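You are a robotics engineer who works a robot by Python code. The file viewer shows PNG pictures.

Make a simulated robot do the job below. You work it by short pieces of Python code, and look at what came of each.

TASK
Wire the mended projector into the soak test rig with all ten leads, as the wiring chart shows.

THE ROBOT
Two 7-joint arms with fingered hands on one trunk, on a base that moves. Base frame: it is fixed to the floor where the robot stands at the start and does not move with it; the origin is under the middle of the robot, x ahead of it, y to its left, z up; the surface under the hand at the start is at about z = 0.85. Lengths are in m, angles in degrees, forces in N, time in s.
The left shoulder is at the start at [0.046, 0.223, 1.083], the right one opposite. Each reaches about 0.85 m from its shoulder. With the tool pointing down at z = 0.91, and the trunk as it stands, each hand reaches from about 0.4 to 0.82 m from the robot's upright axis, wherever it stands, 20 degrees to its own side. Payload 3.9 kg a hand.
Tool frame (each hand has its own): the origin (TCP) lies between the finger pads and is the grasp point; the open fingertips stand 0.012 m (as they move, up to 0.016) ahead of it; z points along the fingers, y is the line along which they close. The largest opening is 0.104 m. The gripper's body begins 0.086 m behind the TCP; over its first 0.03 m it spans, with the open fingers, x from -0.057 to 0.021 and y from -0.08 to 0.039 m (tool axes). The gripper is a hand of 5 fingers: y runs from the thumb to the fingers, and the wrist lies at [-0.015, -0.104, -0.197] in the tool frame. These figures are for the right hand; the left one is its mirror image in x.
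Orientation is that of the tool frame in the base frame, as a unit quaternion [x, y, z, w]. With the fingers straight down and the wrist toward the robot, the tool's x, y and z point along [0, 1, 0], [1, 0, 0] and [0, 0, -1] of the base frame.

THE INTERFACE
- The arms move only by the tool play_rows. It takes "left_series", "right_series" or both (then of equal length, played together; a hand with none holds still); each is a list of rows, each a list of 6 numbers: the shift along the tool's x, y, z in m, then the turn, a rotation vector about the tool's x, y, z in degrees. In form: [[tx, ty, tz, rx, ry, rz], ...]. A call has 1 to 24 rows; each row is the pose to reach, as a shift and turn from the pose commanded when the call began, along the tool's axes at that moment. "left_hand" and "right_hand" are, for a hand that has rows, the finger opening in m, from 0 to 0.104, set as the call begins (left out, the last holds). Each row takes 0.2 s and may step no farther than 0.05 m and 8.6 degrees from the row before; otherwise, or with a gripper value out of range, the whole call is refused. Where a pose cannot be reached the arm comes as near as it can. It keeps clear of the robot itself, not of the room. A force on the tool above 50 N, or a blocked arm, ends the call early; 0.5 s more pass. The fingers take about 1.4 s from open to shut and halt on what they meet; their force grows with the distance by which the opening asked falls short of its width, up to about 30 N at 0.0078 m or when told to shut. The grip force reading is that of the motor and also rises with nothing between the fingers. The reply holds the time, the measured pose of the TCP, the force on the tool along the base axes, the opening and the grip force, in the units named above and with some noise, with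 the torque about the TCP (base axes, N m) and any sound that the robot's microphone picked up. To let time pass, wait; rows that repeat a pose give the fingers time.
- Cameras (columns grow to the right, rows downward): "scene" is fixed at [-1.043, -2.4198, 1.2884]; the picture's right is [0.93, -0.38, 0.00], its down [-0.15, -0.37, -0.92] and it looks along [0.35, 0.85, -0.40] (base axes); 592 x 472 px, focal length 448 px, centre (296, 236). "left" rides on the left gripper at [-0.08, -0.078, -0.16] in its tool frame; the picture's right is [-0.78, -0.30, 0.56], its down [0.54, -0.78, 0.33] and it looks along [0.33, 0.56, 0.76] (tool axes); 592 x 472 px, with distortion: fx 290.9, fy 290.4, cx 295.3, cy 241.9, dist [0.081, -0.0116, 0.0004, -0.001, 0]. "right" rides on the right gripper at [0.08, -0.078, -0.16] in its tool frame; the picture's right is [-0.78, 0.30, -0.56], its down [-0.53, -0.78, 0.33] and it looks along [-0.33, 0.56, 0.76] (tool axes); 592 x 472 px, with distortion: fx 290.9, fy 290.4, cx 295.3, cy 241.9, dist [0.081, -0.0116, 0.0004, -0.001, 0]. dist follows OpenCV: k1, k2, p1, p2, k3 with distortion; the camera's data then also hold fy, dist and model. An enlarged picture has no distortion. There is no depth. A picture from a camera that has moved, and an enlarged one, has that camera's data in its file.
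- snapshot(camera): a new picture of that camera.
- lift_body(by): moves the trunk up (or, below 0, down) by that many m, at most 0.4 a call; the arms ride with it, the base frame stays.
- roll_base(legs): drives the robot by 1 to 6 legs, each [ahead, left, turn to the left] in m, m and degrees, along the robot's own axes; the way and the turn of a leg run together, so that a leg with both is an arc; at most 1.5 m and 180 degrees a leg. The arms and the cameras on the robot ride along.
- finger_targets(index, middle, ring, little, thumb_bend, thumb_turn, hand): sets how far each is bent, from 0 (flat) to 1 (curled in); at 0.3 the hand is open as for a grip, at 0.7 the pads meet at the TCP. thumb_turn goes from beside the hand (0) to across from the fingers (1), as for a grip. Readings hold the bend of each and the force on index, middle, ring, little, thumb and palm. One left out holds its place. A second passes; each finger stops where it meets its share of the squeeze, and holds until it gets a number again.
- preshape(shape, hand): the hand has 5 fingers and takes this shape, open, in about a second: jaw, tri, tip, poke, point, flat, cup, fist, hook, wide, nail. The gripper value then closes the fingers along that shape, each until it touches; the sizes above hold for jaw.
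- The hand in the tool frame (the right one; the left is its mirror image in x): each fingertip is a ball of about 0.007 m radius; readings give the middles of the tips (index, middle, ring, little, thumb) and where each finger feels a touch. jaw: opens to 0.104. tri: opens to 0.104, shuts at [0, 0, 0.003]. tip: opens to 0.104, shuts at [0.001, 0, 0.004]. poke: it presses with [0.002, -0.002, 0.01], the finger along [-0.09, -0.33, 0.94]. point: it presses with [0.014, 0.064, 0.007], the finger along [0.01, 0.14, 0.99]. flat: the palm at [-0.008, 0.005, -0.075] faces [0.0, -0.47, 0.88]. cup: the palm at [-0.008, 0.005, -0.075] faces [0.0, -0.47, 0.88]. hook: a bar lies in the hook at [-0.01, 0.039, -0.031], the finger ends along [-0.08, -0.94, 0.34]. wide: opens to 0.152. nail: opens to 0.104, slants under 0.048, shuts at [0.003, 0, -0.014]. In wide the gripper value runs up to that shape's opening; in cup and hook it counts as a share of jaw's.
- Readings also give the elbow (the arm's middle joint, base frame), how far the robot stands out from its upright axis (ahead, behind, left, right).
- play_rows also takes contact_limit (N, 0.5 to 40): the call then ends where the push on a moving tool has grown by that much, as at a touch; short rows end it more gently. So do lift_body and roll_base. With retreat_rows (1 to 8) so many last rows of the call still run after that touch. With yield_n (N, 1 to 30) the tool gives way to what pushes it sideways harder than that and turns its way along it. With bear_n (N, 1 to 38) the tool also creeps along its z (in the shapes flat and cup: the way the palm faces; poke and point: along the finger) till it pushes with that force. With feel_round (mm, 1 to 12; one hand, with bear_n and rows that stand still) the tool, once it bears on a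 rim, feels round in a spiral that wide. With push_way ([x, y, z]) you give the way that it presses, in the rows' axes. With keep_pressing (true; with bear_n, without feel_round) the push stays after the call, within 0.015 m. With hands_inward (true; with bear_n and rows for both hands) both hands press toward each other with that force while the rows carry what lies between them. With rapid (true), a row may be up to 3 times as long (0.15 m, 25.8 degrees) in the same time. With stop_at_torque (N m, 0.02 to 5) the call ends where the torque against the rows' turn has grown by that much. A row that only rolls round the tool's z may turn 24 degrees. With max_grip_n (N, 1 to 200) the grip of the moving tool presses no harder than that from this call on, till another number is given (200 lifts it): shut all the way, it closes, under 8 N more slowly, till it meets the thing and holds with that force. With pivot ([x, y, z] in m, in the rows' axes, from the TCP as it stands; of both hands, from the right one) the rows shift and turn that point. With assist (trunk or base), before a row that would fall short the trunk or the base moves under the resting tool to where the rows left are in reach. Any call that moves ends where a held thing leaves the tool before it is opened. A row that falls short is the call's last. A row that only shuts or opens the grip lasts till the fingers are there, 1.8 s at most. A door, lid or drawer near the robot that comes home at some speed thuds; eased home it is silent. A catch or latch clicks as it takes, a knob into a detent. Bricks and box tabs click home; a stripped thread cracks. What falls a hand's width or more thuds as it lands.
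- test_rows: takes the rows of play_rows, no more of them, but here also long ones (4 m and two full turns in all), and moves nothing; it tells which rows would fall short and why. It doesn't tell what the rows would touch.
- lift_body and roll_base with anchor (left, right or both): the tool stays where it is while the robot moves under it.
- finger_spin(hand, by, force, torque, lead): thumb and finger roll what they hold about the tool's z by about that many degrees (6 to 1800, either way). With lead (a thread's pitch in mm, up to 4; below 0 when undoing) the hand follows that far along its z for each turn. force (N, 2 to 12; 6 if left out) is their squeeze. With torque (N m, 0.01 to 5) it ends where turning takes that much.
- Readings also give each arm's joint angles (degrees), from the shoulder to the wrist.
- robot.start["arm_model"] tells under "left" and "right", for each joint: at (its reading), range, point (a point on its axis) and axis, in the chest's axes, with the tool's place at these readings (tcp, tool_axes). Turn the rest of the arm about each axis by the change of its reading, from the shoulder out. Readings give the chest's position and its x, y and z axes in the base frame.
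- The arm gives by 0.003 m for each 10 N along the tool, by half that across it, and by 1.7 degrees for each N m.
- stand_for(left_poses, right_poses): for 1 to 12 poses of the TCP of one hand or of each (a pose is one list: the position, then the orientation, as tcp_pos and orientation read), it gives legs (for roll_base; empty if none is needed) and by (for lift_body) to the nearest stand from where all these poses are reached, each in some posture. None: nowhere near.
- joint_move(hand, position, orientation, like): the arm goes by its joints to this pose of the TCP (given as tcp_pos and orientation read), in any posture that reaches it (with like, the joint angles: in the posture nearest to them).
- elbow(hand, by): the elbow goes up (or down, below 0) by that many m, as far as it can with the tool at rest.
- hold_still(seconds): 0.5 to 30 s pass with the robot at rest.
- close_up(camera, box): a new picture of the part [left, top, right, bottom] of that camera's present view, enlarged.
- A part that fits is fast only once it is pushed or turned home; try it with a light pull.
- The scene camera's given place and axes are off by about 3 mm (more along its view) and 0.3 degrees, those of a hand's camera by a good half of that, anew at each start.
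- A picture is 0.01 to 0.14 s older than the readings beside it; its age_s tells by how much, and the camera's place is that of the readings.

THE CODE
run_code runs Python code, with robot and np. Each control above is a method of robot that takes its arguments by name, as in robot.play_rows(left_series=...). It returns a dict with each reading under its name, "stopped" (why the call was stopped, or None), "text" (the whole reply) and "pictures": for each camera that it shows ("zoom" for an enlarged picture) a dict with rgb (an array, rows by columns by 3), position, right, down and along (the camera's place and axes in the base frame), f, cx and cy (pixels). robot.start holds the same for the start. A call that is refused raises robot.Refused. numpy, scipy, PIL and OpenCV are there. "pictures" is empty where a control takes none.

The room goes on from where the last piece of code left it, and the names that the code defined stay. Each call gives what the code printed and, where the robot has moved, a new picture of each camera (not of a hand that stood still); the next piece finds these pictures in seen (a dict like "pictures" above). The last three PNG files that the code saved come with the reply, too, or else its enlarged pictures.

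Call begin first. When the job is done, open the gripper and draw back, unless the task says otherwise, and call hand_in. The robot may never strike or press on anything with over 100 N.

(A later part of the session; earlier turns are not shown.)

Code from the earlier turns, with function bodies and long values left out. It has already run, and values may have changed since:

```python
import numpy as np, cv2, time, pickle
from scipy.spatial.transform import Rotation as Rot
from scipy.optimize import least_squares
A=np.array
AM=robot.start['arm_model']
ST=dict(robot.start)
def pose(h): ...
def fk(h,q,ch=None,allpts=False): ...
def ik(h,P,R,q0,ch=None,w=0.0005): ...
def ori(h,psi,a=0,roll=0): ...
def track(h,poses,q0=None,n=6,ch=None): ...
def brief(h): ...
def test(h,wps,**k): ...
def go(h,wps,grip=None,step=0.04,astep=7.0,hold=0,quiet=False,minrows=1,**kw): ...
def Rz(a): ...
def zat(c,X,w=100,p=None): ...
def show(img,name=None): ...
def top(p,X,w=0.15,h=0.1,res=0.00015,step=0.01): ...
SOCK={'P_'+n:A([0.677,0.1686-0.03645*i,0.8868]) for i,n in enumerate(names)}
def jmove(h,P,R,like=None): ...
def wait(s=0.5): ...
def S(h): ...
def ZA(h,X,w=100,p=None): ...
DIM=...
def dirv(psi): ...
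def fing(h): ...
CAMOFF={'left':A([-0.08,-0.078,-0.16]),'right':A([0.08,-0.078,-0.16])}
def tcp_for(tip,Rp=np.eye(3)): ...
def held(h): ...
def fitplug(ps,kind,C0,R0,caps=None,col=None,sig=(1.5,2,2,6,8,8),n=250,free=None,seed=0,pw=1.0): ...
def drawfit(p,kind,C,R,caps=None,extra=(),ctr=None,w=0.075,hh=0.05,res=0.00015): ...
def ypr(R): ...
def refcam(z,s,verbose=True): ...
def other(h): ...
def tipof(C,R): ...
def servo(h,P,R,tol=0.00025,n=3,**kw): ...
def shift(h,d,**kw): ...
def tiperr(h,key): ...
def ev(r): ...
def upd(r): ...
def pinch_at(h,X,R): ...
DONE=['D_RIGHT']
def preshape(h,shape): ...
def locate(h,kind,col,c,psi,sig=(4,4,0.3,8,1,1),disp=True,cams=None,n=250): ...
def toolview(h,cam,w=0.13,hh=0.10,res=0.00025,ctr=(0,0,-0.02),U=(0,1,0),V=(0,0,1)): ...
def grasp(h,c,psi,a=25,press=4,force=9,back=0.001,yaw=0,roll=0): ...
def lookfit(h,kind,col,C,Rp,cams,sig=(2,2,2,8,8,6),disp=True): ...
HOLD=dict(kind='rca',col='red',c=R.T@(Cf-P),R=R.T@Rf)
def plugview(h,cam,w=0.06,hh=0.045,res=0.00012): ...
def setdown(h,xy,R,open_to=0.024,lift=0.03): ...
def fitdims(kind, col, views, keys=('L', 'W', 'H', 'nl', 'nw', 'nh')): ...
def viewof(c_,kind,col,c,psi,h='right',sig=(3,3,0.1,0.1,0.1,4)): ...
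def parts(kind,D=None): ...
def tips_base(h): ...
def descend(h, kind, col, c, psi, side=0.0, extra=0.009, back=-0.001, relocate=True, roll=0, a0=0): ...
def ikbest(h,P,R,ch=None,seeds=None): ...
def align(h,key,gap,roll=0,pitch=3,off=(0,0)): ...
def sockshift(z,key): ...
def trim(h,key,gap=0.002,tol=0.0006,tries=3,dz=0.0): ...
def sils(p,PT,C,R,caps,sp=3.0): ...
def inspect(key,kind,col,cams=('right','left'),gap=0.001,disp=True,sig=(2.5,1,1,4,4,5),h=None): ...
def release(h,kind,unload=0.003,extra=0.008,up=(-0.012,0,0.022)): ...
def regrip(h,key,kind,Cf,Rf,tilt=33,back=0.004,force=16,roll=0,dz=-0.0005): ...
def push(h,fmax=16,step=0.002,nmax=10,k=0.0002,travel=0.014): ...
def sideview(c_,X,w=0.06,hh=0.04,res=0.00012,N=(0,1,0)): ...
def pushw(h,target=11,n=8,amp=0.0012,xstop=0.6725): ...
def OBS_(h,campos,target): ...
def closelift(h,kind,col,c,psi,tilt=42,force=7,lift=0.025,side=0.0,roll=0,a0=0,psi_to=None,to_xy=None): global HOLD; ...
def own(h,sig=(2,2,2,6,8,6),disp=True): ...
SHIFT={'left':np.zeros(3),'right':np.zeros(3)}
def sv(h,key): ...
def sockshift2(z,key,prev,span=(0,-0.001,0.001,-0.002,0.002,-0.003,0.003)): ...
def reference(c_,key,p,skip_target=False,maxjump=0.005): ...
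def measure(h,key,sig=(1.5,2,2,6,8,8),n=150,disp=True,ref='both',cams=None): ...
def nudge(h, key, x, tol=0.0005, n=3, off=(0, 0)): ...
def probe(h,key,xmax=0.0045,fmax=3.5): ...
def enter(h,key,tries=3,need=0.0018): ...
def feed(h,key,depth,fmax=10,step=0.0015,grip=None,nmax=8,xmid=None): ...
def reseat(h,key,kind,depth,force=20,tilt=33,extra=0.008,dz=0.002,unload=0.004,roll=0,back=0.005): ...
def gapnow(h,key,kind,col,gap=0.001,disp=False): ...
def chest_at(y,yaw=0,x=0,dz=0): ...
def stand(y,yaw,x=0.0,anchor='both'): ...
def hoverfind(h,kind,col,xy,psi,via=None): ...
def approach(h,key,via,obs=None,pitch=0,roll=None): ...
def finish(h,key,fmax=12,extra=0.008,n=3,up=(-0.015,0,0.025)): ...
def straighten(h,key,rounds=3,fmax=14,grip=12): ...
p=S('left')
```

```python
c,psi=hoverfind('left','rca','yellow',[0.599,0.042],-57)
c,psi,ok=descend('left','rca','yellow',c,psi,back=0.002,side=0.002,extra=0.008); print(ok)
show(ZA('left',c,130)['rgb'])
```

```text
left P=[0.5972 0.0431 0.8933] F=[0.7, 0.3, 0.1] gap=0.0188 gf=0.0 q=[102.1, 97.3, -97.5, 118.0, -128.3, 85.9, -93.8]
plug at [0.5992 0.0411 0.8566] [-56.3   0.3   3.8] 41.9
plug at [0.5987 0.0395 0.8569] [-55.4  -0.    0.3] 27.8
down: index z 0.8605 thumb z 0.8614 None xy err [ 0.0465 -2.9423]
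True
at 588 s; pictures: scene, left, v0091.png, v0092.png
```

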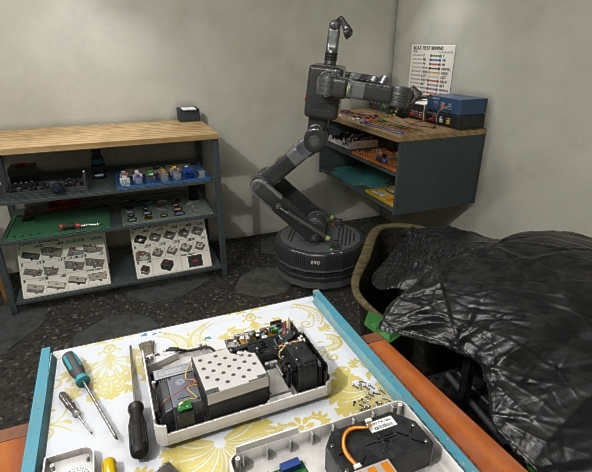

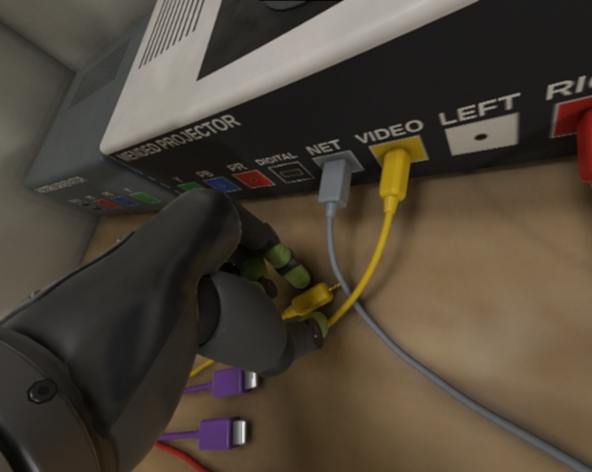

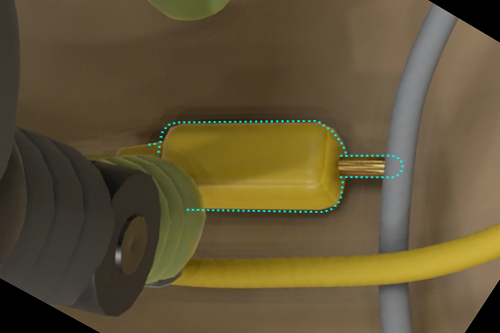

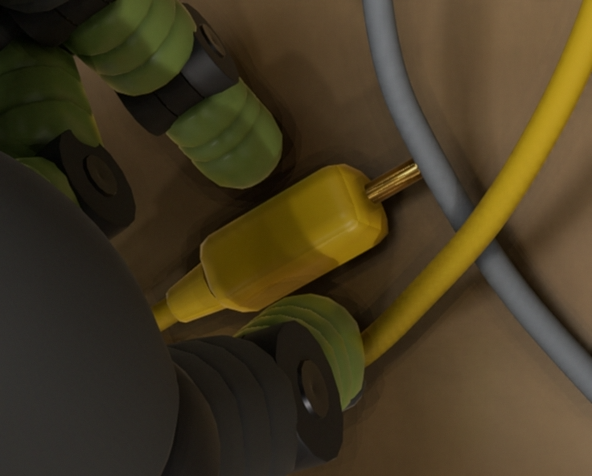

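```python
closelift('left','rca','yellow',c,psi,side=0.002,to_xy=(sum(tips_base('left'))/2-dirv(psi)*0.009-pose('left')[1][:,1]*0.002)[:2],lift=0.04); wait(); own('left',disp=False)
wo=[OBS_('right',[0.42,-0.76,1.02],SOCK['D_VIDEO']+[-0.02,0,0])]
wo=[(pose('right')[0]+[-0.05,-0.05,0.06],pose('right')[1]),(wo[0][0]+[0,0,0.05],wo[0][1])]+wo
print(wo[-1][0],track('right',wo),test('right',wo).split('\n')[0]); go('right',wo); wait()
pr=S('right'); show(ZA('right',[0.6,-0.37,0.9],240,pr)['rgb']); zs=zat('scene',[0.6,-0.37,0.9],70); show(zs['rgb'])
```

```text
tips tool [-0.001   0.0087  0.0051] [ 0.0005 -0.0129  0.0036] base [0.6045 0.0468 0.8593] [0.5859 0.0358 0.8608]
touch [[-0.0018, 0.0041, 0.0045], None, None, None, [-0.0004, -0.0081, 0.0022]] ff [4.4, 0.0, 0.0, 0.1, 3.9, 0.0] gap 0.0057 F [0.0, -0.6, 1.9]
after lean F [0.2, -0.1, 1.5] [4.7, 0.0, 0.0, 0.0, 5.0, 0.0]
tips tool [-0.001   0.0087  0.0051] [-0.0002 -0.0128  0.003 ] base [0.599  0.0539 0.9026] [0.5802 0.0433 0.9036]
touch [[-0.001, 0.0035, 0.0047], None, None, None, [0.0004, -0.0074, 0.0037]] ff [7.5, 0.1, 0.1, 0.0, 7.5, 0.0] gap 0.0029 F [-0.1, 0.1, -0.4]
in hand: pinch in plug frame mm [-0.4  0.9  2.3] ypr [-57.1  12.4   8.9] rel tilt 29.7 51.3
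[ 0.4286 -0.5795  0.9463] [(array([ 95.,  17., -89.,  95., -58.,  45., -43.]), np.float64(0.0), array([ 0.1539, -0.6793,  1.0968])), (array([ 90.,  46., -81.,  83., -47.,  64., -65.]), np.float64(0.0), array([ 0.0161, -0.7623,  1.0794])), (array([ 84.,  45., -82.,  82., -48.,  61., -70.]), np.float64(0.0), array([ 0.0158, -0.7599,  1.0574]))] every row is in reach
right P=[ 0.426  -0.5802  0.9451] F=[-0.2, -0.1, 0.3] gap=0.0219 gf=0.1 q=[83.9, 45.6, -81.9, 83.8, -49.1, 60.2, -68.6]
at 600 s; pictures: scene, right, left, v0093.png, v0094.png
```

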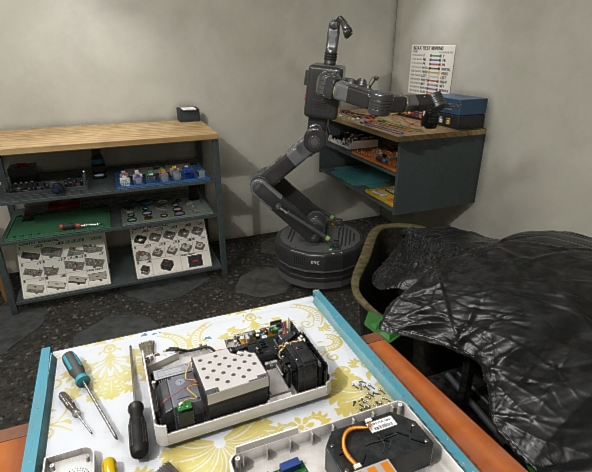

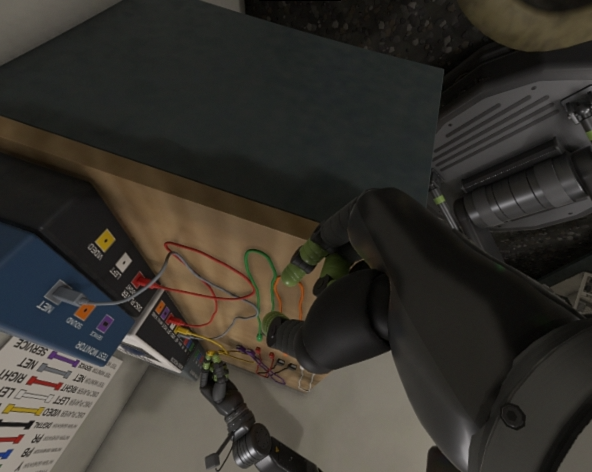

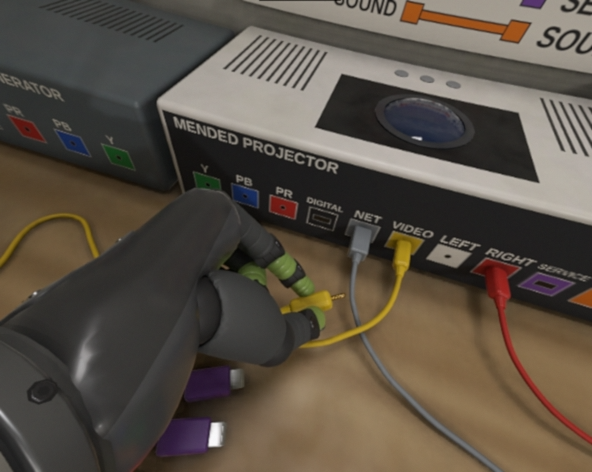

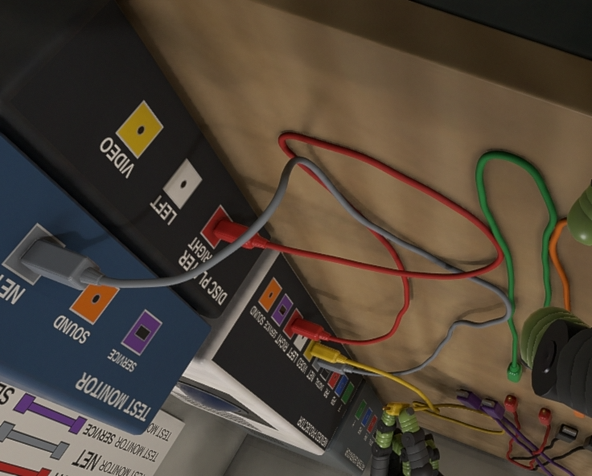

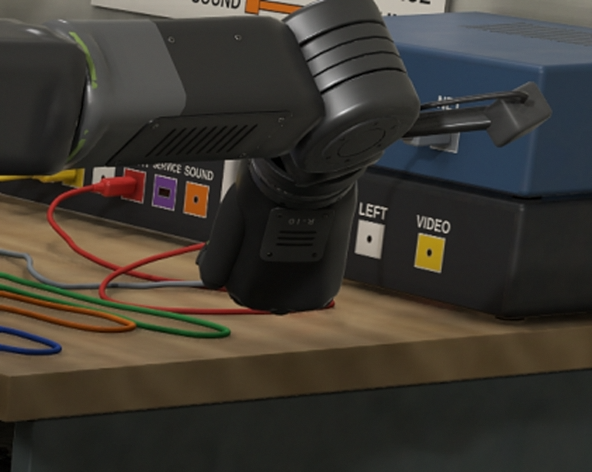

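```python
go('left',[tcp_for([0.61,0.0,0.94],Rz(-60)),tcp_for([0.59,-0.15,0.95],Rz(-55))],step=0.02,astep=5)
wo=[OBS_('right',[0.38,-0.85,1.0],SOCK['D_VIDEO']+[-0.02,0,0])]; go('right',wo)
stand(-0.245,-42)
wp=[tcp_for([0.55,-0.30,0.95],Rz(-35)),tcp_for([0.54,-0.41,0.94],Rz(-12)),tcp_for([0.56,-0.485,0.91],Rz(-5)),tcp_for([0.65,-0.48,0.89],Rz(0)),tcp_for([0.66,-0.412,0.883],Rz(0))]
for o in track('left',wp): print(o)
print(test('left',wp))
go('left',wp[:1],step=0.02,astep=5); fing('left'); wait()
show(ZA('right',[0.58,-0.1,0.88],200)['rgb'])
```

```text
left P=[ 0.5775 -0.1284  0.9552] F=[0.2, 0.1, -0.3] gap=0.0029 gf=6.9 q=[98.0, 88.3, -86.1, 130.4, -123.4, 81.8, -57.2]
right P=[ 0.3856 -0.666   0.9386] F=[0.5, -0.6, -0.3] gap=0.0219 gf=0.1 q=[77.9, 50.3, -75.9, 71.7, -41.3, 73.4, -85.0]
base None [-0.0009, -0.2462, -42.3] [0.658, 0.406, 0.607, 0.44]
elbows [0.3323, 0.1893, 1.1031] [-0.0089, -0.7348, 1.0373]
(array([ 106.,   64.,  -95.,  134., -116.,  114.,   -6.]), np.float64(0.0), array([ 0.4892, -0.0002,  1.1312]))
(array([ 112.,   31., -107.,  105.,  -96.,  114.,   22.]), np.float64(0.0), array([ 0.4897, -0.1783,  1.178 ]))
(array([ 106.,   17., -108.,   80.,  -97.,  112.,   19.]), np.float64(0.0), array([ 0.4638, -0.2589,  1.1533]))
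(array([ 103.,   15., -111.,   59., -101.,  106.,    6.]), np.float64(0.0), array([ 0.4617, -0.2676,  1.1338]))
(array([ 105.,   28., -112.,   76., -103.,  105.,   10.]), np.float64(0.0), array([ 0.4904, -0.2   ,  1.1411]))
every row is in reach
left fingertips at the last pose, as now bent (base frame): [[0.636, -0.4, 0.882], [0.596, -0.405, 0.933], [0.579, -0.408, 0.932], [0.566, -0.41, 0.93], [0.635, -0.422, 0.886]]
left P=[ 0.5307 -0.2826  0.9556] F=[0.8, 0.1, -0.8] gap=0.0015 gf=7.0 q=[106.5, 64.2, -93.8, 134.5, -115.0, 115.0, -6.5]
tips tool [-0.001   0.0087  0.0051] [ 0.0002 -0.0127  0.0043] base [ 0.538  -0.2778  0.9504] [ 0.5251 -0.2946  0.9536]
touch [[-0.0002, 0.0039, 0.0046], None, None, None, [-0.0007, -0.0081, 0.0042]] ff [8.0, 0.0, 0.0, 0.0, 7.7, 0.0] gap 0.0015 F [0.8, 0.1, -0.8]
at 611 s; pictures: scene, right, left, v0095.png
```

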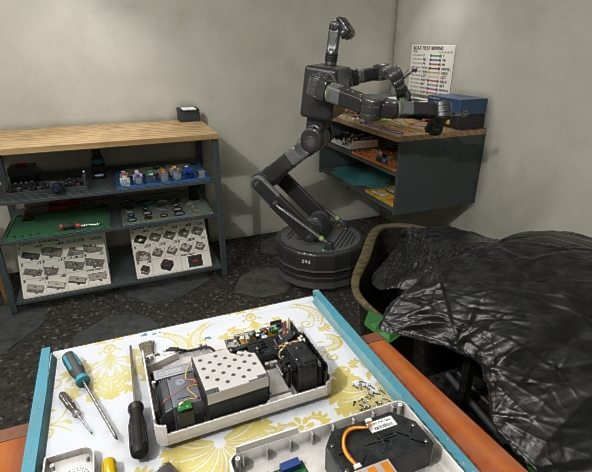

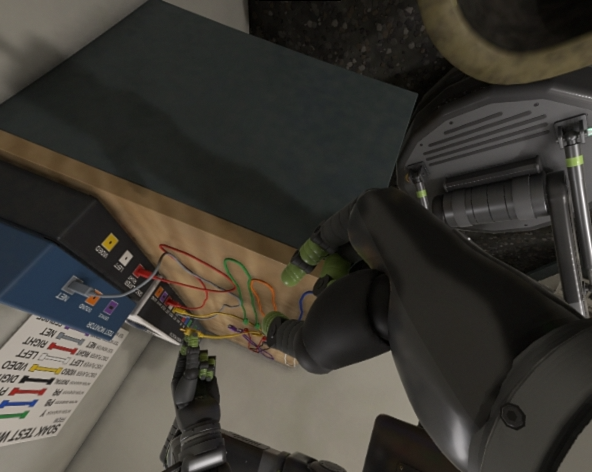

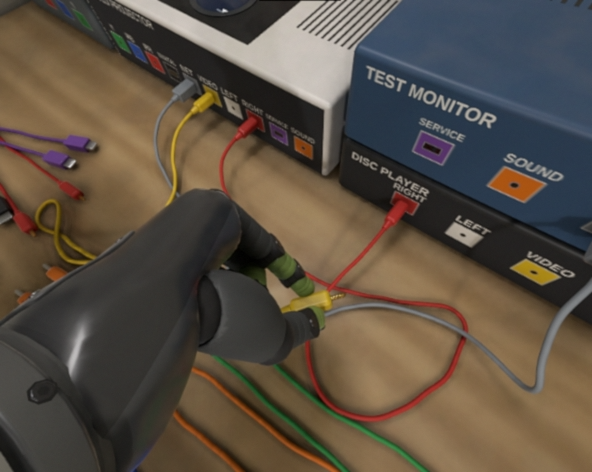

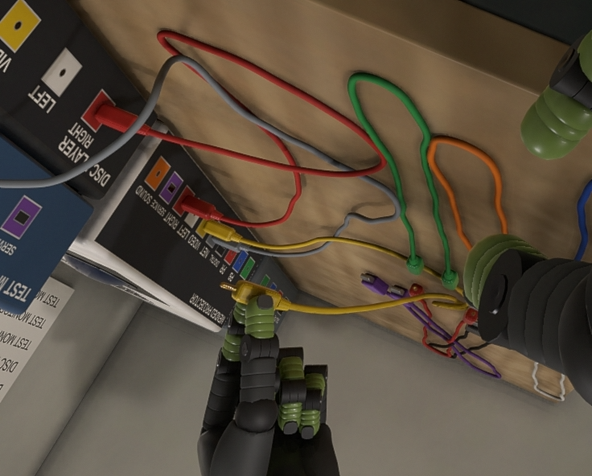

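```python
own('left',disp=False)
wp=[tcp_for([0.545,-0.41,0.94],Rz(-12)),tcp_for([0.57,-0.478,0.91],Rz(-5)),tcp_for([0.655,-0.475,0.888],Rz(0))]
go('left',wp,step=0.02,astep=5); fing('left'); wait(); a=ZA('right',[0.6,-0.42,0.91],150)['rgb']
go('left',[tcp_for([0.665,-0.44,0.884],Rz(0)),tcp_for([0.665,-0.412,0.883],Rz(0))],step=0.008); fing('left'); wait()
b=ZA('right',[0.6,-0.42,0.91],150)['rgb']; show(np.hstack([a[:470,:590],b[:470,:590]])[::-1,::-1])
```

```text
in hand: pinch in plug frame mm [-1.   2.6  2.2] ypr [-36.6   5.    2.8] rel tilt 25.0 48.3
left P=[ 0.6259 -0.4712  0.8921] F=[-0.2, 0.7, -0.9] gap=0.0015 gf=7.3 q=[109.7, 16.5, -120.8, 61.2, -87.6, 99.5, 5.3]
tips tool [-0.001   0.0087  0.0051] [ 0.0001 -0.012   0.0026] base [ 0.6284 -0.4633  0.8863] [ 0.6277 -0.4834  0.892 ]
touch [[-0.0003, 0.0049, 0.0051], None, None, None, [-0.001, -0.0067, 0.0033]] ff [8.8, 0.0, 0.0, 0.1, 8.4, 0.0] gap 0.0015 F [-0.2, 0.7, -0.9]
left P=[ 0.6374 -0.4071  0.8865] F=[0.1, -0.3, 1.0] gap=0.0034 gf=7.2 q=[112.2, 27.2, -123.3, 74.9, -89.9, 96.9, 8.5]
tips tool [-0.001   0.0087  0.0051] [ 0.0008 -0.0114  0.0029] base [ 0.6399 -0.3992  0.8807] [ 0.6386 -0.4188  0.8857]
touch [[-0.0008, 0.005, 0.0048], None, None, None, [0.0004, -0.0067, 0.0028]] ff [8.0, 0.1, 0.0, 0.1, 7.9, 0.1] gap 0.0034 F [0.1, -0.3, 1.0]
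at 619 s; pictures: scene, left, v0096.png
```

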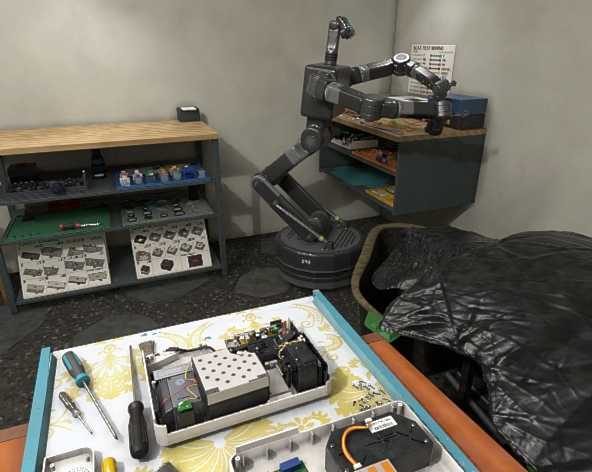

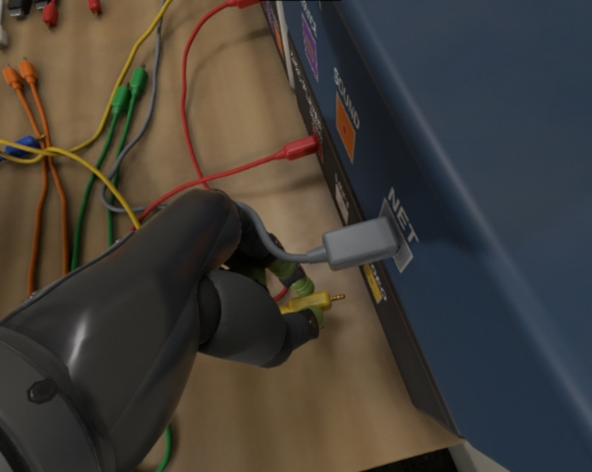

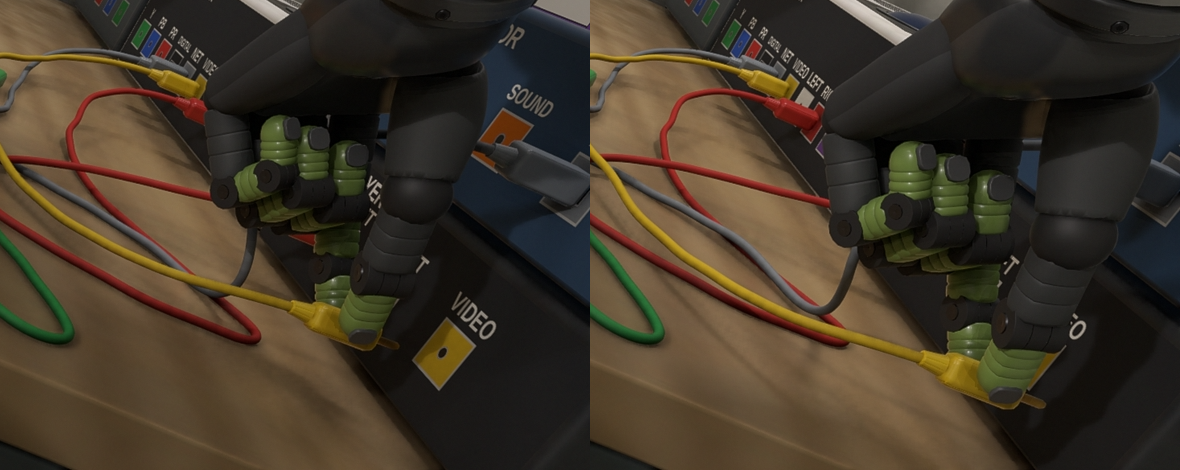

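```python
CAMAX={'right':A([[-0.78,0.30,-0.56],[-0.53,-0.78,0.33],[-0.33,0.56,0.76]]).T,'left':A([[-0.78,-0.30,0.56],[0.54,-0.78,0.33],[0.33,0.56,0.76]]).T}
def armspheres(h,q,ch=None):
    P,R,pts,_=fk(h,q,ch,True); m=1 if h=='right' else -1; out=[]
    for a,b,r_,n in((pts[1],pts[3],0.065,4),(pts[3],pts[5],0.06,5)):
        out+=[(a+(b-a)*t,r_) for t in np.linspace(0.25 if a is pts[1] else 0,1,n)]
    for t,r_ in(((0,0,-0.005),0.03),((-0.018,0.005,-0.05),0.05),((-0.015,-0.03,-0.1),0.055),((-0.015,-0.09,-0.18),0.045),((0.08,-0.078,-0.16),0.03)):
        out.append((P+R@(A(t)*[m,1,1]),r_))
    return A([o[0] for o in out]),A([o[1] for o in out])
def boxd(X,lo,hi):
    d=np.maximum(A(lo)-X,X-A(hi)); return np.linalg.norm(np.maximum(d,0),axis=1)+np.minimum(d.max(1),0)
def envclear(X,r_):
    ds=[boxd(X,(0.29,-0.51,0.3),(0.9,0.47,0.875)),boxd(X,(0.65,-0.2,0.8),(0.9,0.47,0.96)),boxd(X,(0.65,-0.5,0.8),(0.9,-0.2,1.01)),0.465-X[:,1],0.83-X[:,0]]
    return np.min(ds,0)-r_
def obs_opt(h,campos,target,ch=None,qo=None,seeds=None,uv=(0.5,-0.1),marg=0.04):
    rg=A(AM[h]['range'],float); q0=A(ST[h+'_joint angles'],float); o=other(h)
    Xo,ro=armspheres(o,ST[o+'_joint angles'] if qo is None else qo,ch); sg=-1 if h=='right' else 1
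    def f(q,raw=False):
        P,R=fk(h,q,ch); cam=P+R@CAMOFF[h]; v=(R@CAMAX[h]).T@(A(target)-cam); z=max(v[2],0.02); x,y=sg*v[0]/z,v[1]/z
        X,r_=armspheres(h,q,ch); cl=envclear(X,r_); dd=(np.linalg.norm(X[:,None]-Xo[None],axis=2)-r_[:,None]-ro[None]).min(1)
        free=min(max(0,0.3-x),max(0,y+0.35))
        if raw: return P,R,cam,(x,y),cl.min(),dd.min()
        return np.r_[(cam-A(campos))*40,free*30,max(0,abs(x)-0.75)*30,max(0,abs(y)-0.58)*30,0.4*(x-uv[0]),0.4*(y-uv[1]),max(0,0.1-v[2])*100,np.maximum(0,0.025-cl)*200,np.maximum(0,marg-dd)*200,(q-q0)*0.004,max(0,25-q[3])*0.1]
    best=None
    for sd in [q0]+(seeds or []):
        s_=least_squares(f,np.clip(sd,rg[:,0]+9,rg[:,1]-9),bounds=(rg[:,0]+8,rg[:,1]-8),max_nfev=80)
        if best is None or s_.cost<best.cost: best=s_
    P,R,cam,xy,cl,dd=f(best.x,True); print('q',best.x.round(0),'cam',cam,'img',np.round(xy,2),'clear %.3f other %.3f'%(cl,dd),'tcp',P)
    return P,R,best.x
def pathcheck(h,wps,n=8):
    q=A(ST[h+'_joint angles'],float); P0,R0=fk(h,q); Xo,ro=armspheres(other(h),ST[other(h)+'_joint angles']); worst=[9,9,0]
    for P,R in wps:
        rv=Rot.from_matrix(R@R0.T).as_rotvec()
        for s_ in np.linspace(0,1,n+1)[1:]:
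            q,e=ik(h,P0+(A(P)-P0)*s_,Rot.from_rotvec(rv*s_).as_matrix()@R0,q); X,r_=armspheres(h,q)
            worst=[min(worst[0],envclear(X,r_).min()),min(worst[1],(np.linalg.norm(X[:,None]-Xo[None],axis=2)-r_[:,None]-ro[None]).min()),max(worst[2],e)]
        P0,R0=A(P),R
    print('path: env %.3f other %.3f ikerr %.1f'%tuple(worst),'end q',q.round(0)); return worst
P,R,q=obs_opt('right',[0.56,-0.76,0.97],SOCK['D_VIDEO']+[-0.02,0,0],seeds=[[70,30,-60,30,-40,60,-90],[70,30,-60,30,-100,60,-30],[70,30,-60,30,0,60,-140]])
pathcheck('right',[(P,R)]); print(test('right',[(P,R)]))
```

```text
q [ 86.  -6. -90.  22. -56.  60. -81.] cam [ 0.5308 -0.7459  0.9756] img [0.3  0.58] clear 0.061 other 0.129 tcp [ 0.5744 -0.5975  0.8567]
path: env 0.061 other 0.129 ikerr 0.0 end q [ 86.  -6. -89.  22. -57.  60. -81.]
every row is in reach
right fingertips at the last pose, as now bent (base frame): [[0.576, -0.599, 0.84], [0.535, -0.625, 0.868], [0.518, -0.619, 0.871], [0.505, -0.617, 0.872], [0.575, -0.591, 0.874]]
at 619 s; pictures: scene
```

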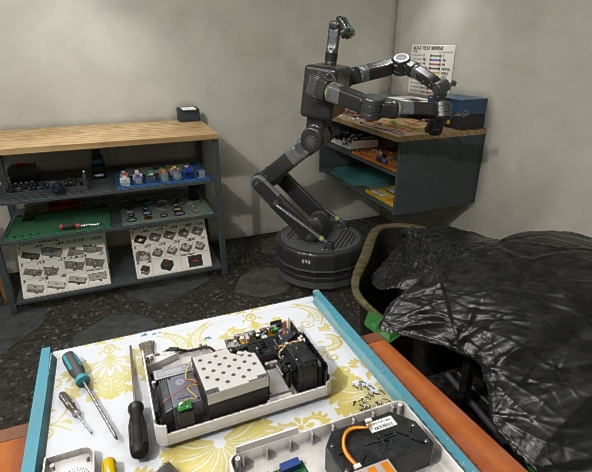

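```python
go('right',[(P,R)]); wait(); SHIFT['left']=np.zeros(3); SHIFT['right']=np.zeros(3)
measure('left','D_VIDEO',sig=(2.5,2.5,2.5,6,7,6),disp=False,n=220)
align('left','D_VIDEO',0.009,pitch=2,roll=None); wait()
measure('left','D_VIDEO',sig=(2,2,2,4,4,4),n=180); fing('left')
```

```text
right P=[ 0.572  -0.5958  0.8583] F=[-0.2, 0.4, -1.3] gap=0.0219 gf=0.1 q=[86.2, -2.3, -88.8, 29.0, -58.6, 58.4, -76.8]
tip-sock [-18.48  -2.33  -4.49] ypr [ -4.    3.2 -14.5] score 98 moved [ 0.3 -0.6 -3.3] shifts [[1.4, -1.6, -0.5], [0.6, -1.1, -3.3]]
servo err mm [-0.11 -0.72 -0.88] F [0.3, 0.9, -1.2]
left refs disagree [('D_VIDEO', array([-1.4,  0. , -0.5]), 0.64), ('D_LEFT', array([ 0.5, -0.9, -0.3]), 0.87)]
tip-sock [-9.12 -0.71 -1.16] ypr [  0.6   1.8 -15.3] score 88 moved [ 0.5 -0.4 -0.2] shifts [[0.5, -0.9, -0.3], [0.6, -1.1, -3.3]]
tips tool [-0.001   0.0087  0.0051] [ 0.0008 -0.0114  0.0029] base [ 0.6483 -0.3989  0.8844] [ 0.6485 -0.4186  0.8893]
touch [[0.0, 0.0049, 0.0047], None, None, None, [0.0004, -0.0077, 0.0031]] ff [7.9, 0.0, 0.1, 0.0, 7.9, 0.1] gap 0.0034 F [-0.4, -0.2, -1.0]
at 628 s; pictures: scene, right, left, v0097.png
```

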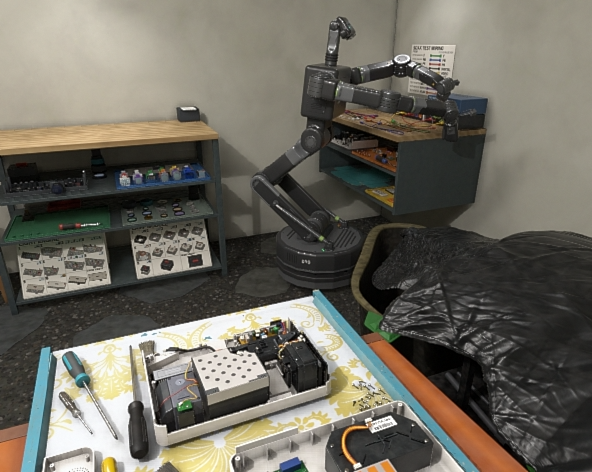

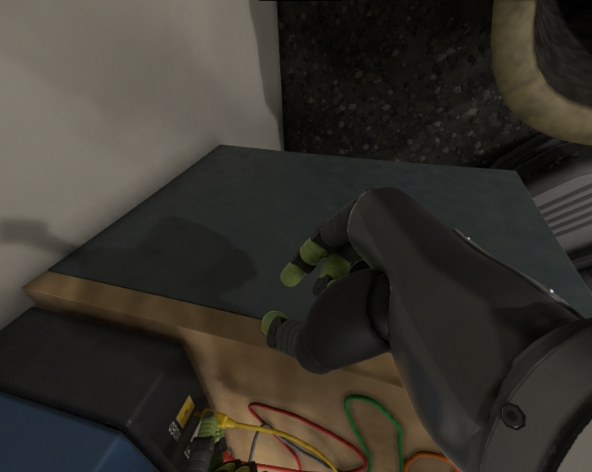

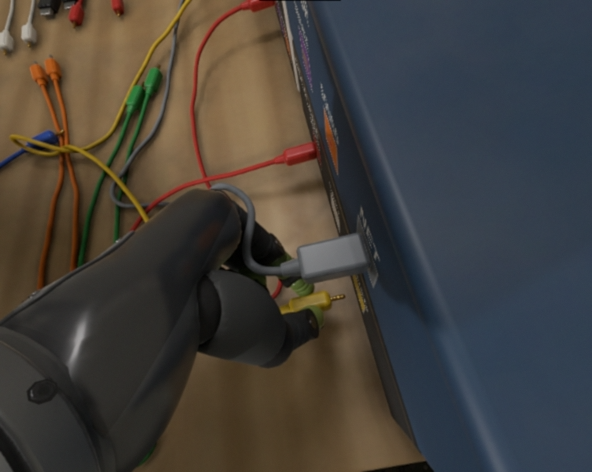

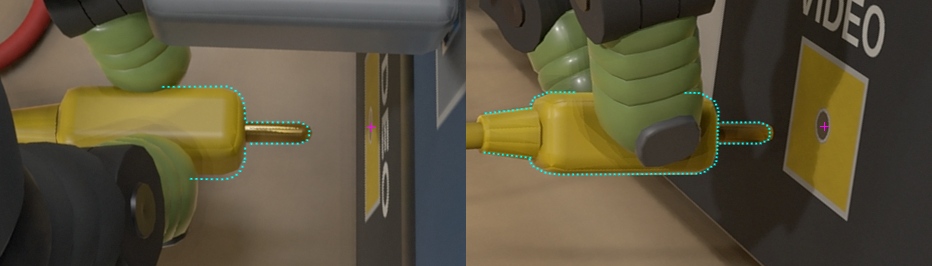

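```python
align('left','D_VIDEO',0.008,pitch=5,roll=None)
if enter('left','D_VIDEO',tries=2):
    feed('left','D_VIDEO',0.0058,grip=9,fmax=9,nmax=4)
    measure('left','D_VIDEO',sig=(2,1,1,3,4,4)); fing('left')
```

```text
servo err mm [ 0.27 -0.48 -0.18] F [-1.3, -0.8, 0.2]
right keeps old shift
tip-sock [-5.31  1.51 -1.33] ypr [ -0.7   5.1 -15.1] score 102 moved [-1.   0.9 -0.6] shifts [[1.8, -2.0, -0.7], [0.6, -1.1, -3.3]]
  probe [-0.1 -0.1 -0.8] F [-2.4  0.2 -0.2]
  probe [ 0.1 -0.   0.5] F [-3.5  1.2  0.4]
  probe [0.8 0.3 1.2] F [-2.1  0.6 -0.4]
  probe [ 2.  -0.4  0.4] F [-3.6  0.5  0.6]
right keeps old shift
tip-sock [ 2.52  0.8  -0.07] ypr [  0.8   2.7 -15.5] score 77 moved [0.5 0.6 0.5] shifts [[0.0, -0.9, -0.3], [0.6, -1.1, -3.3]]
  feed [4.2 1.8 0.6] F [-5.4  1.1  0.4] ff 10.4 [] 
  feed [ 4.5  0.4 -0.9] F [-7.   1.6  0.4] ff 10.7 [] 
  feed [6.8 0.7 0. ] F [-8.2  2.   1.6] ff 10.7 [] 
right keeps old shift
tip-sock [ 4.12  0.67 -1.36] ypr [ -0.    1.8 -15.1] score 77 moved [-2.7  0.4 -1. ] shifts [[0.9, -1.5, -0.5], [0.6, -1.1, -3.3]]
tips tool [-0.0014  0.0105  0.0055] [ 0.0023 -0.0118  0.0027] base [ 0.665  -0.3973  0.8847] [ 0.6631 -0.4194  0.8897]
touch [[-0.0012, 0.0063, 0.0037], None, None, None, [0.0025, -0.0061, 0.0039]] ff [10.7, 0.1, 0.0, 0.1, 8.9, 0.0] gap 0.0025 F [-8.2, 2.0, 1.6]
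at 639 s; pictures: scene, left, v0098.png, v0099.png
```

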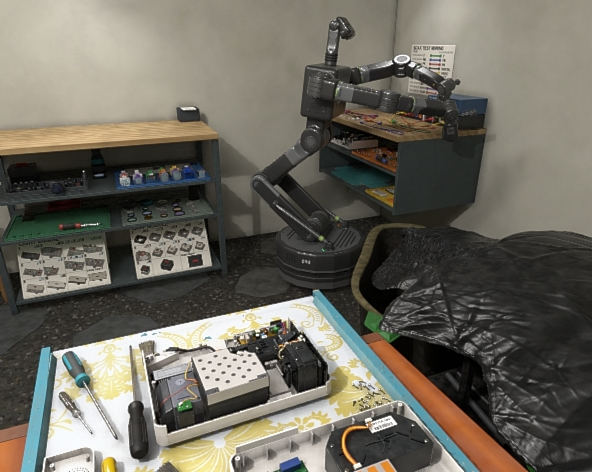

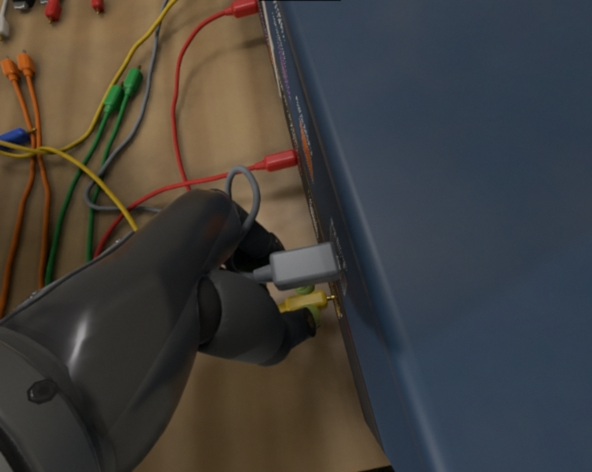

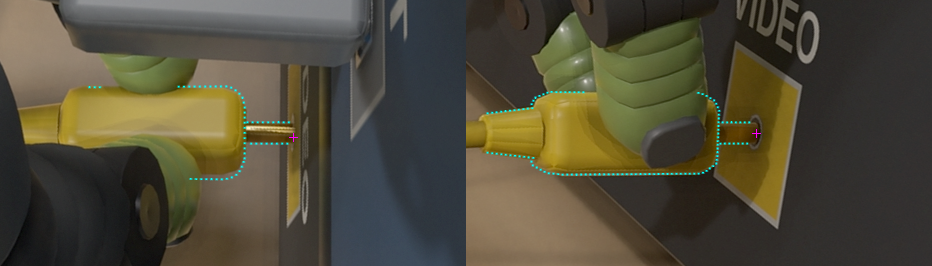

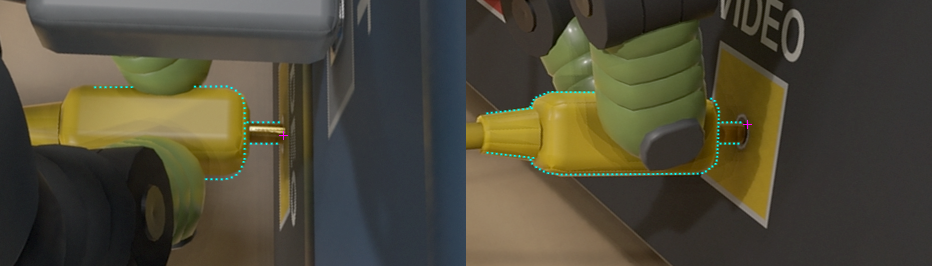

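```python
SHIFT['right']=SHIFT['right']+A([0.5,0,1.2])/1000
feed('left','D_VIDEO',0.0105,grip=12,fmax=12.5,nmax=4)
measure('left','D_VIDEO',sig=(2,1,1,3,4,4),disp=False)
print(straighten('left','D_VIDEO',rounds=2,fmax=15)); show(HOLD['img']); fing('left')
```

```text
feed [5.5 0.9 0.2] F [-7.7  1.3  1. ] ff 12.9 [] 
  feed [4.6 0.3 1.1] F [-9.7  2.7  1.2] ff 12.8 [] 
  feed [7.1 0.  1.2] F [-9.4  2.8  0.7] ff 13.2 [] 
  feed [7.1 0.6 0.6] F [-11.5   2.6   1.2] ff 13.1 [] 
left keeps old shift
right keeps old shift
tip-sock [ 6.4  -0.14  0.89] ypr [ -3.6   0.7 -12.6] score 76 moved [-0.7  0.8  0.7] shifts [[0.9, -1.5, -0.5], [1.1, -1.1, -2.1]]
  str [ 0.5 -1.6  0.3] dx 1.7 [-7.8, 4.1, 2.0]
  push dx 4.5 [-10.3, 2.2, 0.5]
left keeps old shift
right keeps old shift
tip-sock [ 9.99 -0.82  1.27] ypr [ -3.4   1.3 -13. ] score 52 moved [-0.9  0.6 -0.1] shifts [[0.9, -1.5, -0.5], [1.1, -1.1, -2.1]]
True
tips tool [-0.0014  0.0105  0.0055] [ 0.004  -0.0101  0.0017] base [ 0.6725 -0.3988  0.8869] [ 0.6685 -0.4195  0.8917]
touch [[0.0007, 0.0073, 0.0062], None, None, None, [0.0038, -0.0045, 0.0018]] ff [14.0, 0.0, 0.0, 0.1, 11.9, 0.0] gap 0.0021 F [-10.3, 2.2, 0.5]
at 643 s; pictures: scene, left, v0100.png
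```

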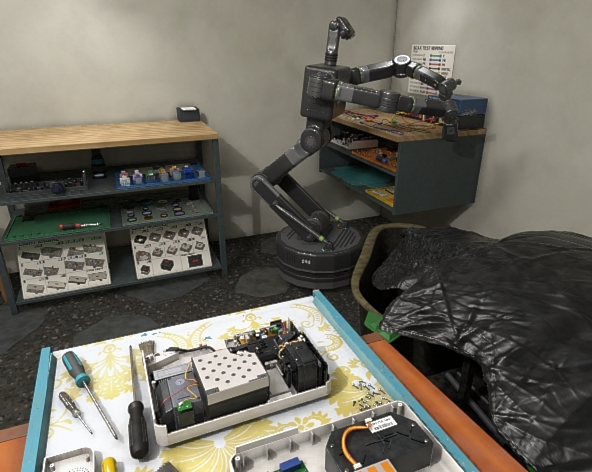

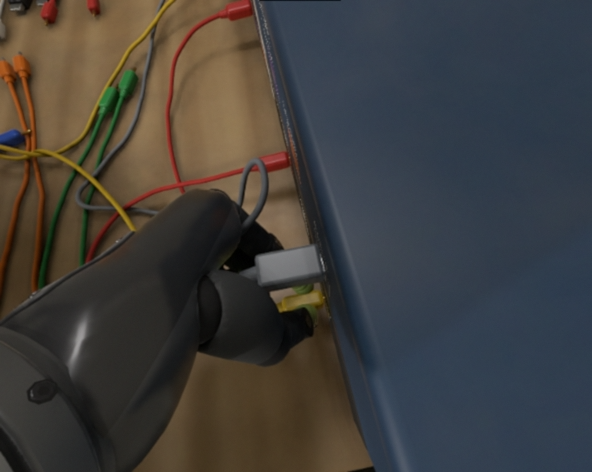

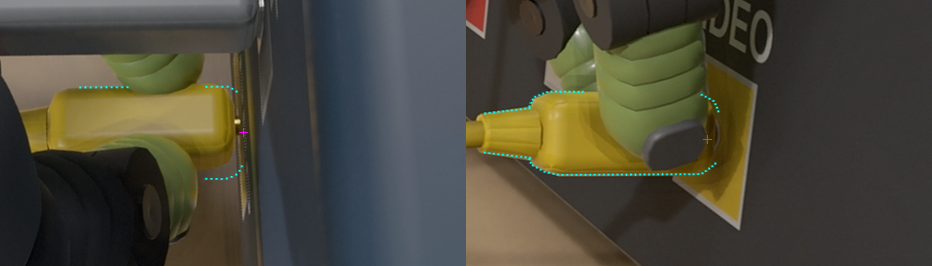

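```python
for i in range(2):
    shift('left',[0.0015,0.0003,0],hold=2,quiet=True); print(ST['left_force'],sum(tips_base('left'))/2)
    if ST['left_force'][0]<-13.5: break
release('left','rca',unload=0.006,extra=0.012,up=None)
r=shift('left',[-0.03,-0.002,0.016],step=0.005,contact_limit=4); wait()
gapnow('left','D_VIDEO','rca','yellow',gap=0.0005,disp=True); DONE.append('D_VIDEO')
r=shift('left',[-0.05,-0.01,0.015],step=0.008,contact_limit=4); wait()
show(ZA('right',[0.62,-0.41,0.92],200)['rgb'][::-1,::-1])
```

```text
[-11.0, 3.6, -0.1] [ 0.6703 -0.4087  0.8895]
[-13.2, 2.4, 1.8] [ 0.6706 -0.4089  0.8894]
F before opening [-5.0, 1.1, 3.6]
left P=[ 0.6402 -0.4109  0.9079] F=[0.4, -0.2, -0.8] gap=0.0237 gf=0.2 q=[113.6, 25.9, -122.2, 72.4, -88.9, 100.5, 10.3]
right keeps old shift
D_VIDEO front-sock mm [-0.34  0.17  0.79] [-0.1 -0.6 -5.2] 143 shifts [[1.5, -2.4, -0.8], [1.1, -1.1, -2.1]]
left P=[ 0.5894 -0.4192  0.9216] F=[0.0, 0.5, -0.2] gap=0.0237 gf=0.0 q=[115.9, 25.1, -120.0, 81.0, -85.7, 103.7, 18.7]
at 653 s; pictures: scene, left, v0101.png, v0102.png
```

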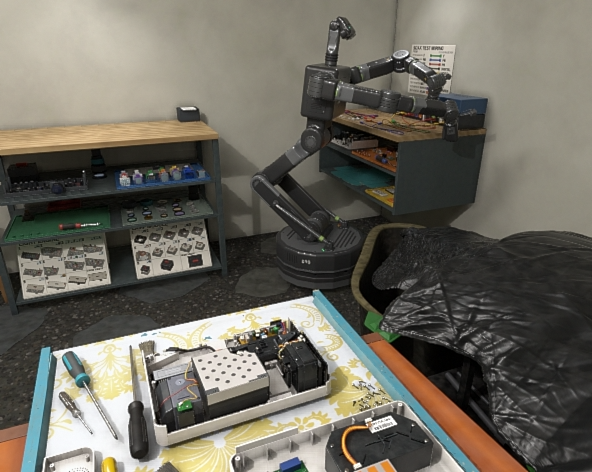

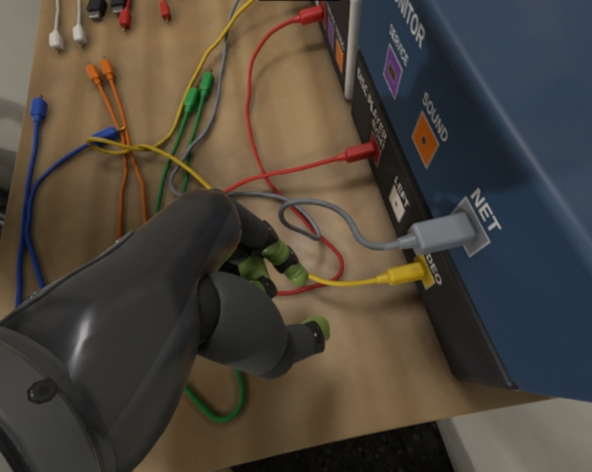

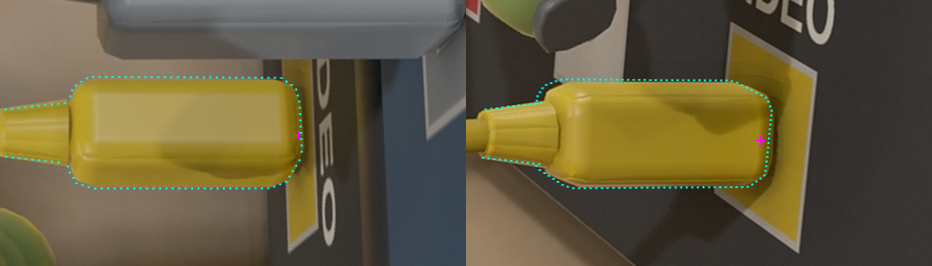

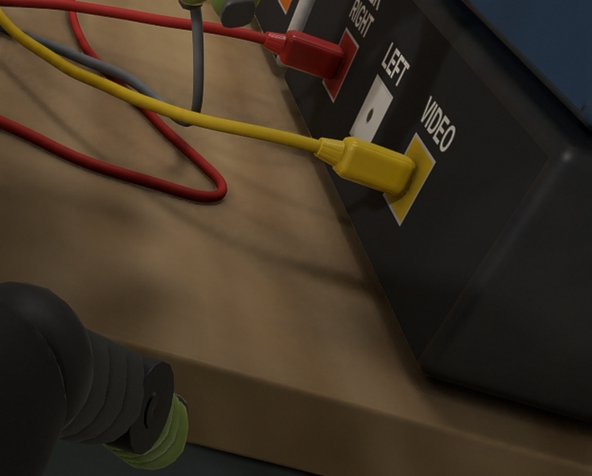

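```python
go('left',[([0.56,-0.42,1.02],ori('left',0,30)),([0.50,-0.2,1.08],ori('left',-40,12))]); wait(); p1=S('left')
show(top(p1,[0.49,-0.15,0.855],0.7,0.42,0.0007,0.05))
go('left',[([0.47,0.0,1.08],ori('left',-60,5))]); wait(); p2=S('left'); print(ST['left_elbow'])
show(top(p2,[0.49,0.0,0.855],0.7,0.42,0.0007,0.05))
```

```text
left P=[ 0.504  -0.1997  1.0781] F=[0.1, -0.3, -0.4] gap=0.0237 gf=0.1 q=[167.2, 62.3, -133.0, 130.5, -84.9, 115.8, -34.9]
!! stopped: None err 0.1991 20.3
left P=[ 0.5039 -0.1962  1.0767] F=[0.2, 0.5, 1.2] gap=0.0237 gf=0.0 q=[169.6, 62.6, -135.1, 131.1, -84.8, 115.1, -35.8]
[0.4173, 0.0655, 1.2557]
at 658 s; pictures: scene, left, v0103.png, v0104.png
```

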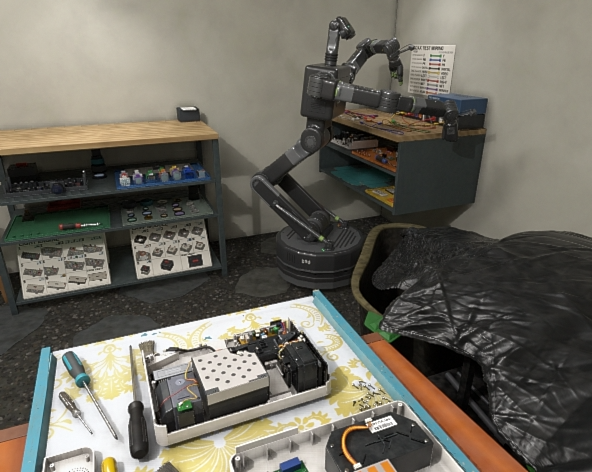

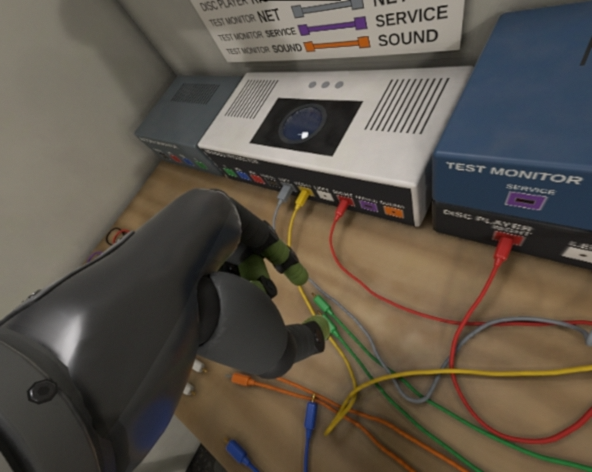

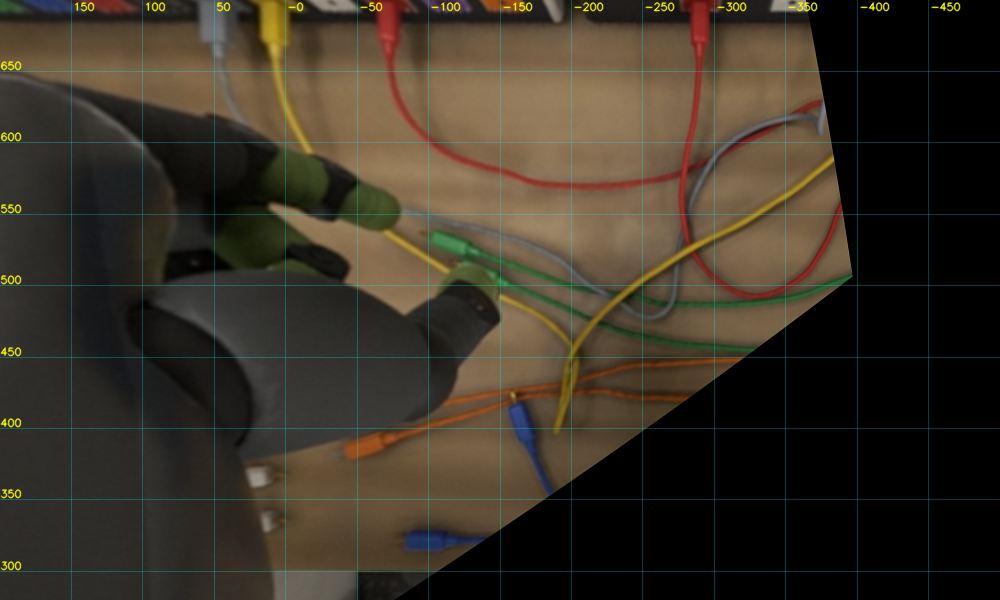

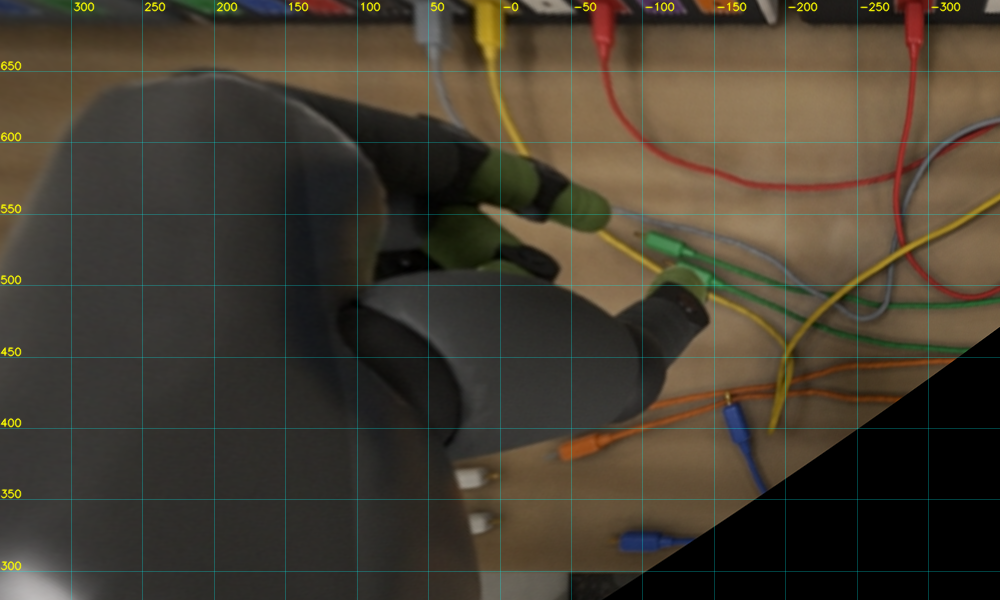

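```python
P,R=A([0.52,-0.12,1.0]),ori('left',10,15)
q,e,el=ikbest('left',P,R,seeds=[[105,70,-105,110,-100,105,0]]); print(q,e,el)
jmove('left',P,R,like=q)
wo=[([0.50,-0.62,1.0],OBS_('right',[0.42,-0.76,1.02],SOCK['D_VIDEO'])[1]),OBS_('right',[0.45,-0.58,1.08],[0.6,-0.1,0.9])]
pathcheck('right',wo); print(test('right',wo).split('\n')[0]); go('right',wo)
stand(-0.23,-24); print(brief('left')); print(brief('right'))
wait(); z=ZA('left',[0.52,-0.12,0.857],200); show(top(z,[0.52,-0.12,0.857],0.16,0.12,0.0002,0.01))
```

```text
[ -5. 137.   5. 124. -69.  96.   2.] 0.0 [0.3818 0.0164 1.3301]
None left P=[ 0.5211 -0.1196  0.9989] F=[0.4, 0.5, -0.5] gap=0.0237 gf=0.0 q=[-4.4, 136.4, 5.0, 124.5, -69.3, 96.0, 1.8] [0.3792, 0.0184, 1.3303]
path: env 0.063 other 0.178 ikerr 0.0 end q [ 92.  17. -83.  84. -49.  66. -62.]
every row is in reach
right P=[ 0.3998 -0.4069  1.0013] F=[0.7, -0.2, 0.9] gap=0.0219 gf=0.0 q=[91.7, 16.8, -82.3, 84.8, -50.2, 65.8, -61.2]
base None [0.0016, -0.2302, -23.8] [0.526, 0.407, 0.467, 0.509]
elbows [0.3768, 0.0337, 1.302] [0.0877, -0.7454, 1.0822]
left P=[ 0.5194 -0.1196  1.0004] F=[-0.2, 0.9, 0.2] gap=0.0237 gf=0.0 q=[-35.6, 147.1, 41.9, 107.8, -70.7, 102.4, 0.8]
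right P=[ 0.3997 -0.4072  1.0014] F=[-0.7, -0.2, -0.6] gap=0.0219 gf=0.0 q=[91.3, 44.7, -81.9, 102.4, -51.4, 60.0, -55.1]
at 672 s; pictures: scene, right, left, v0105.png
```

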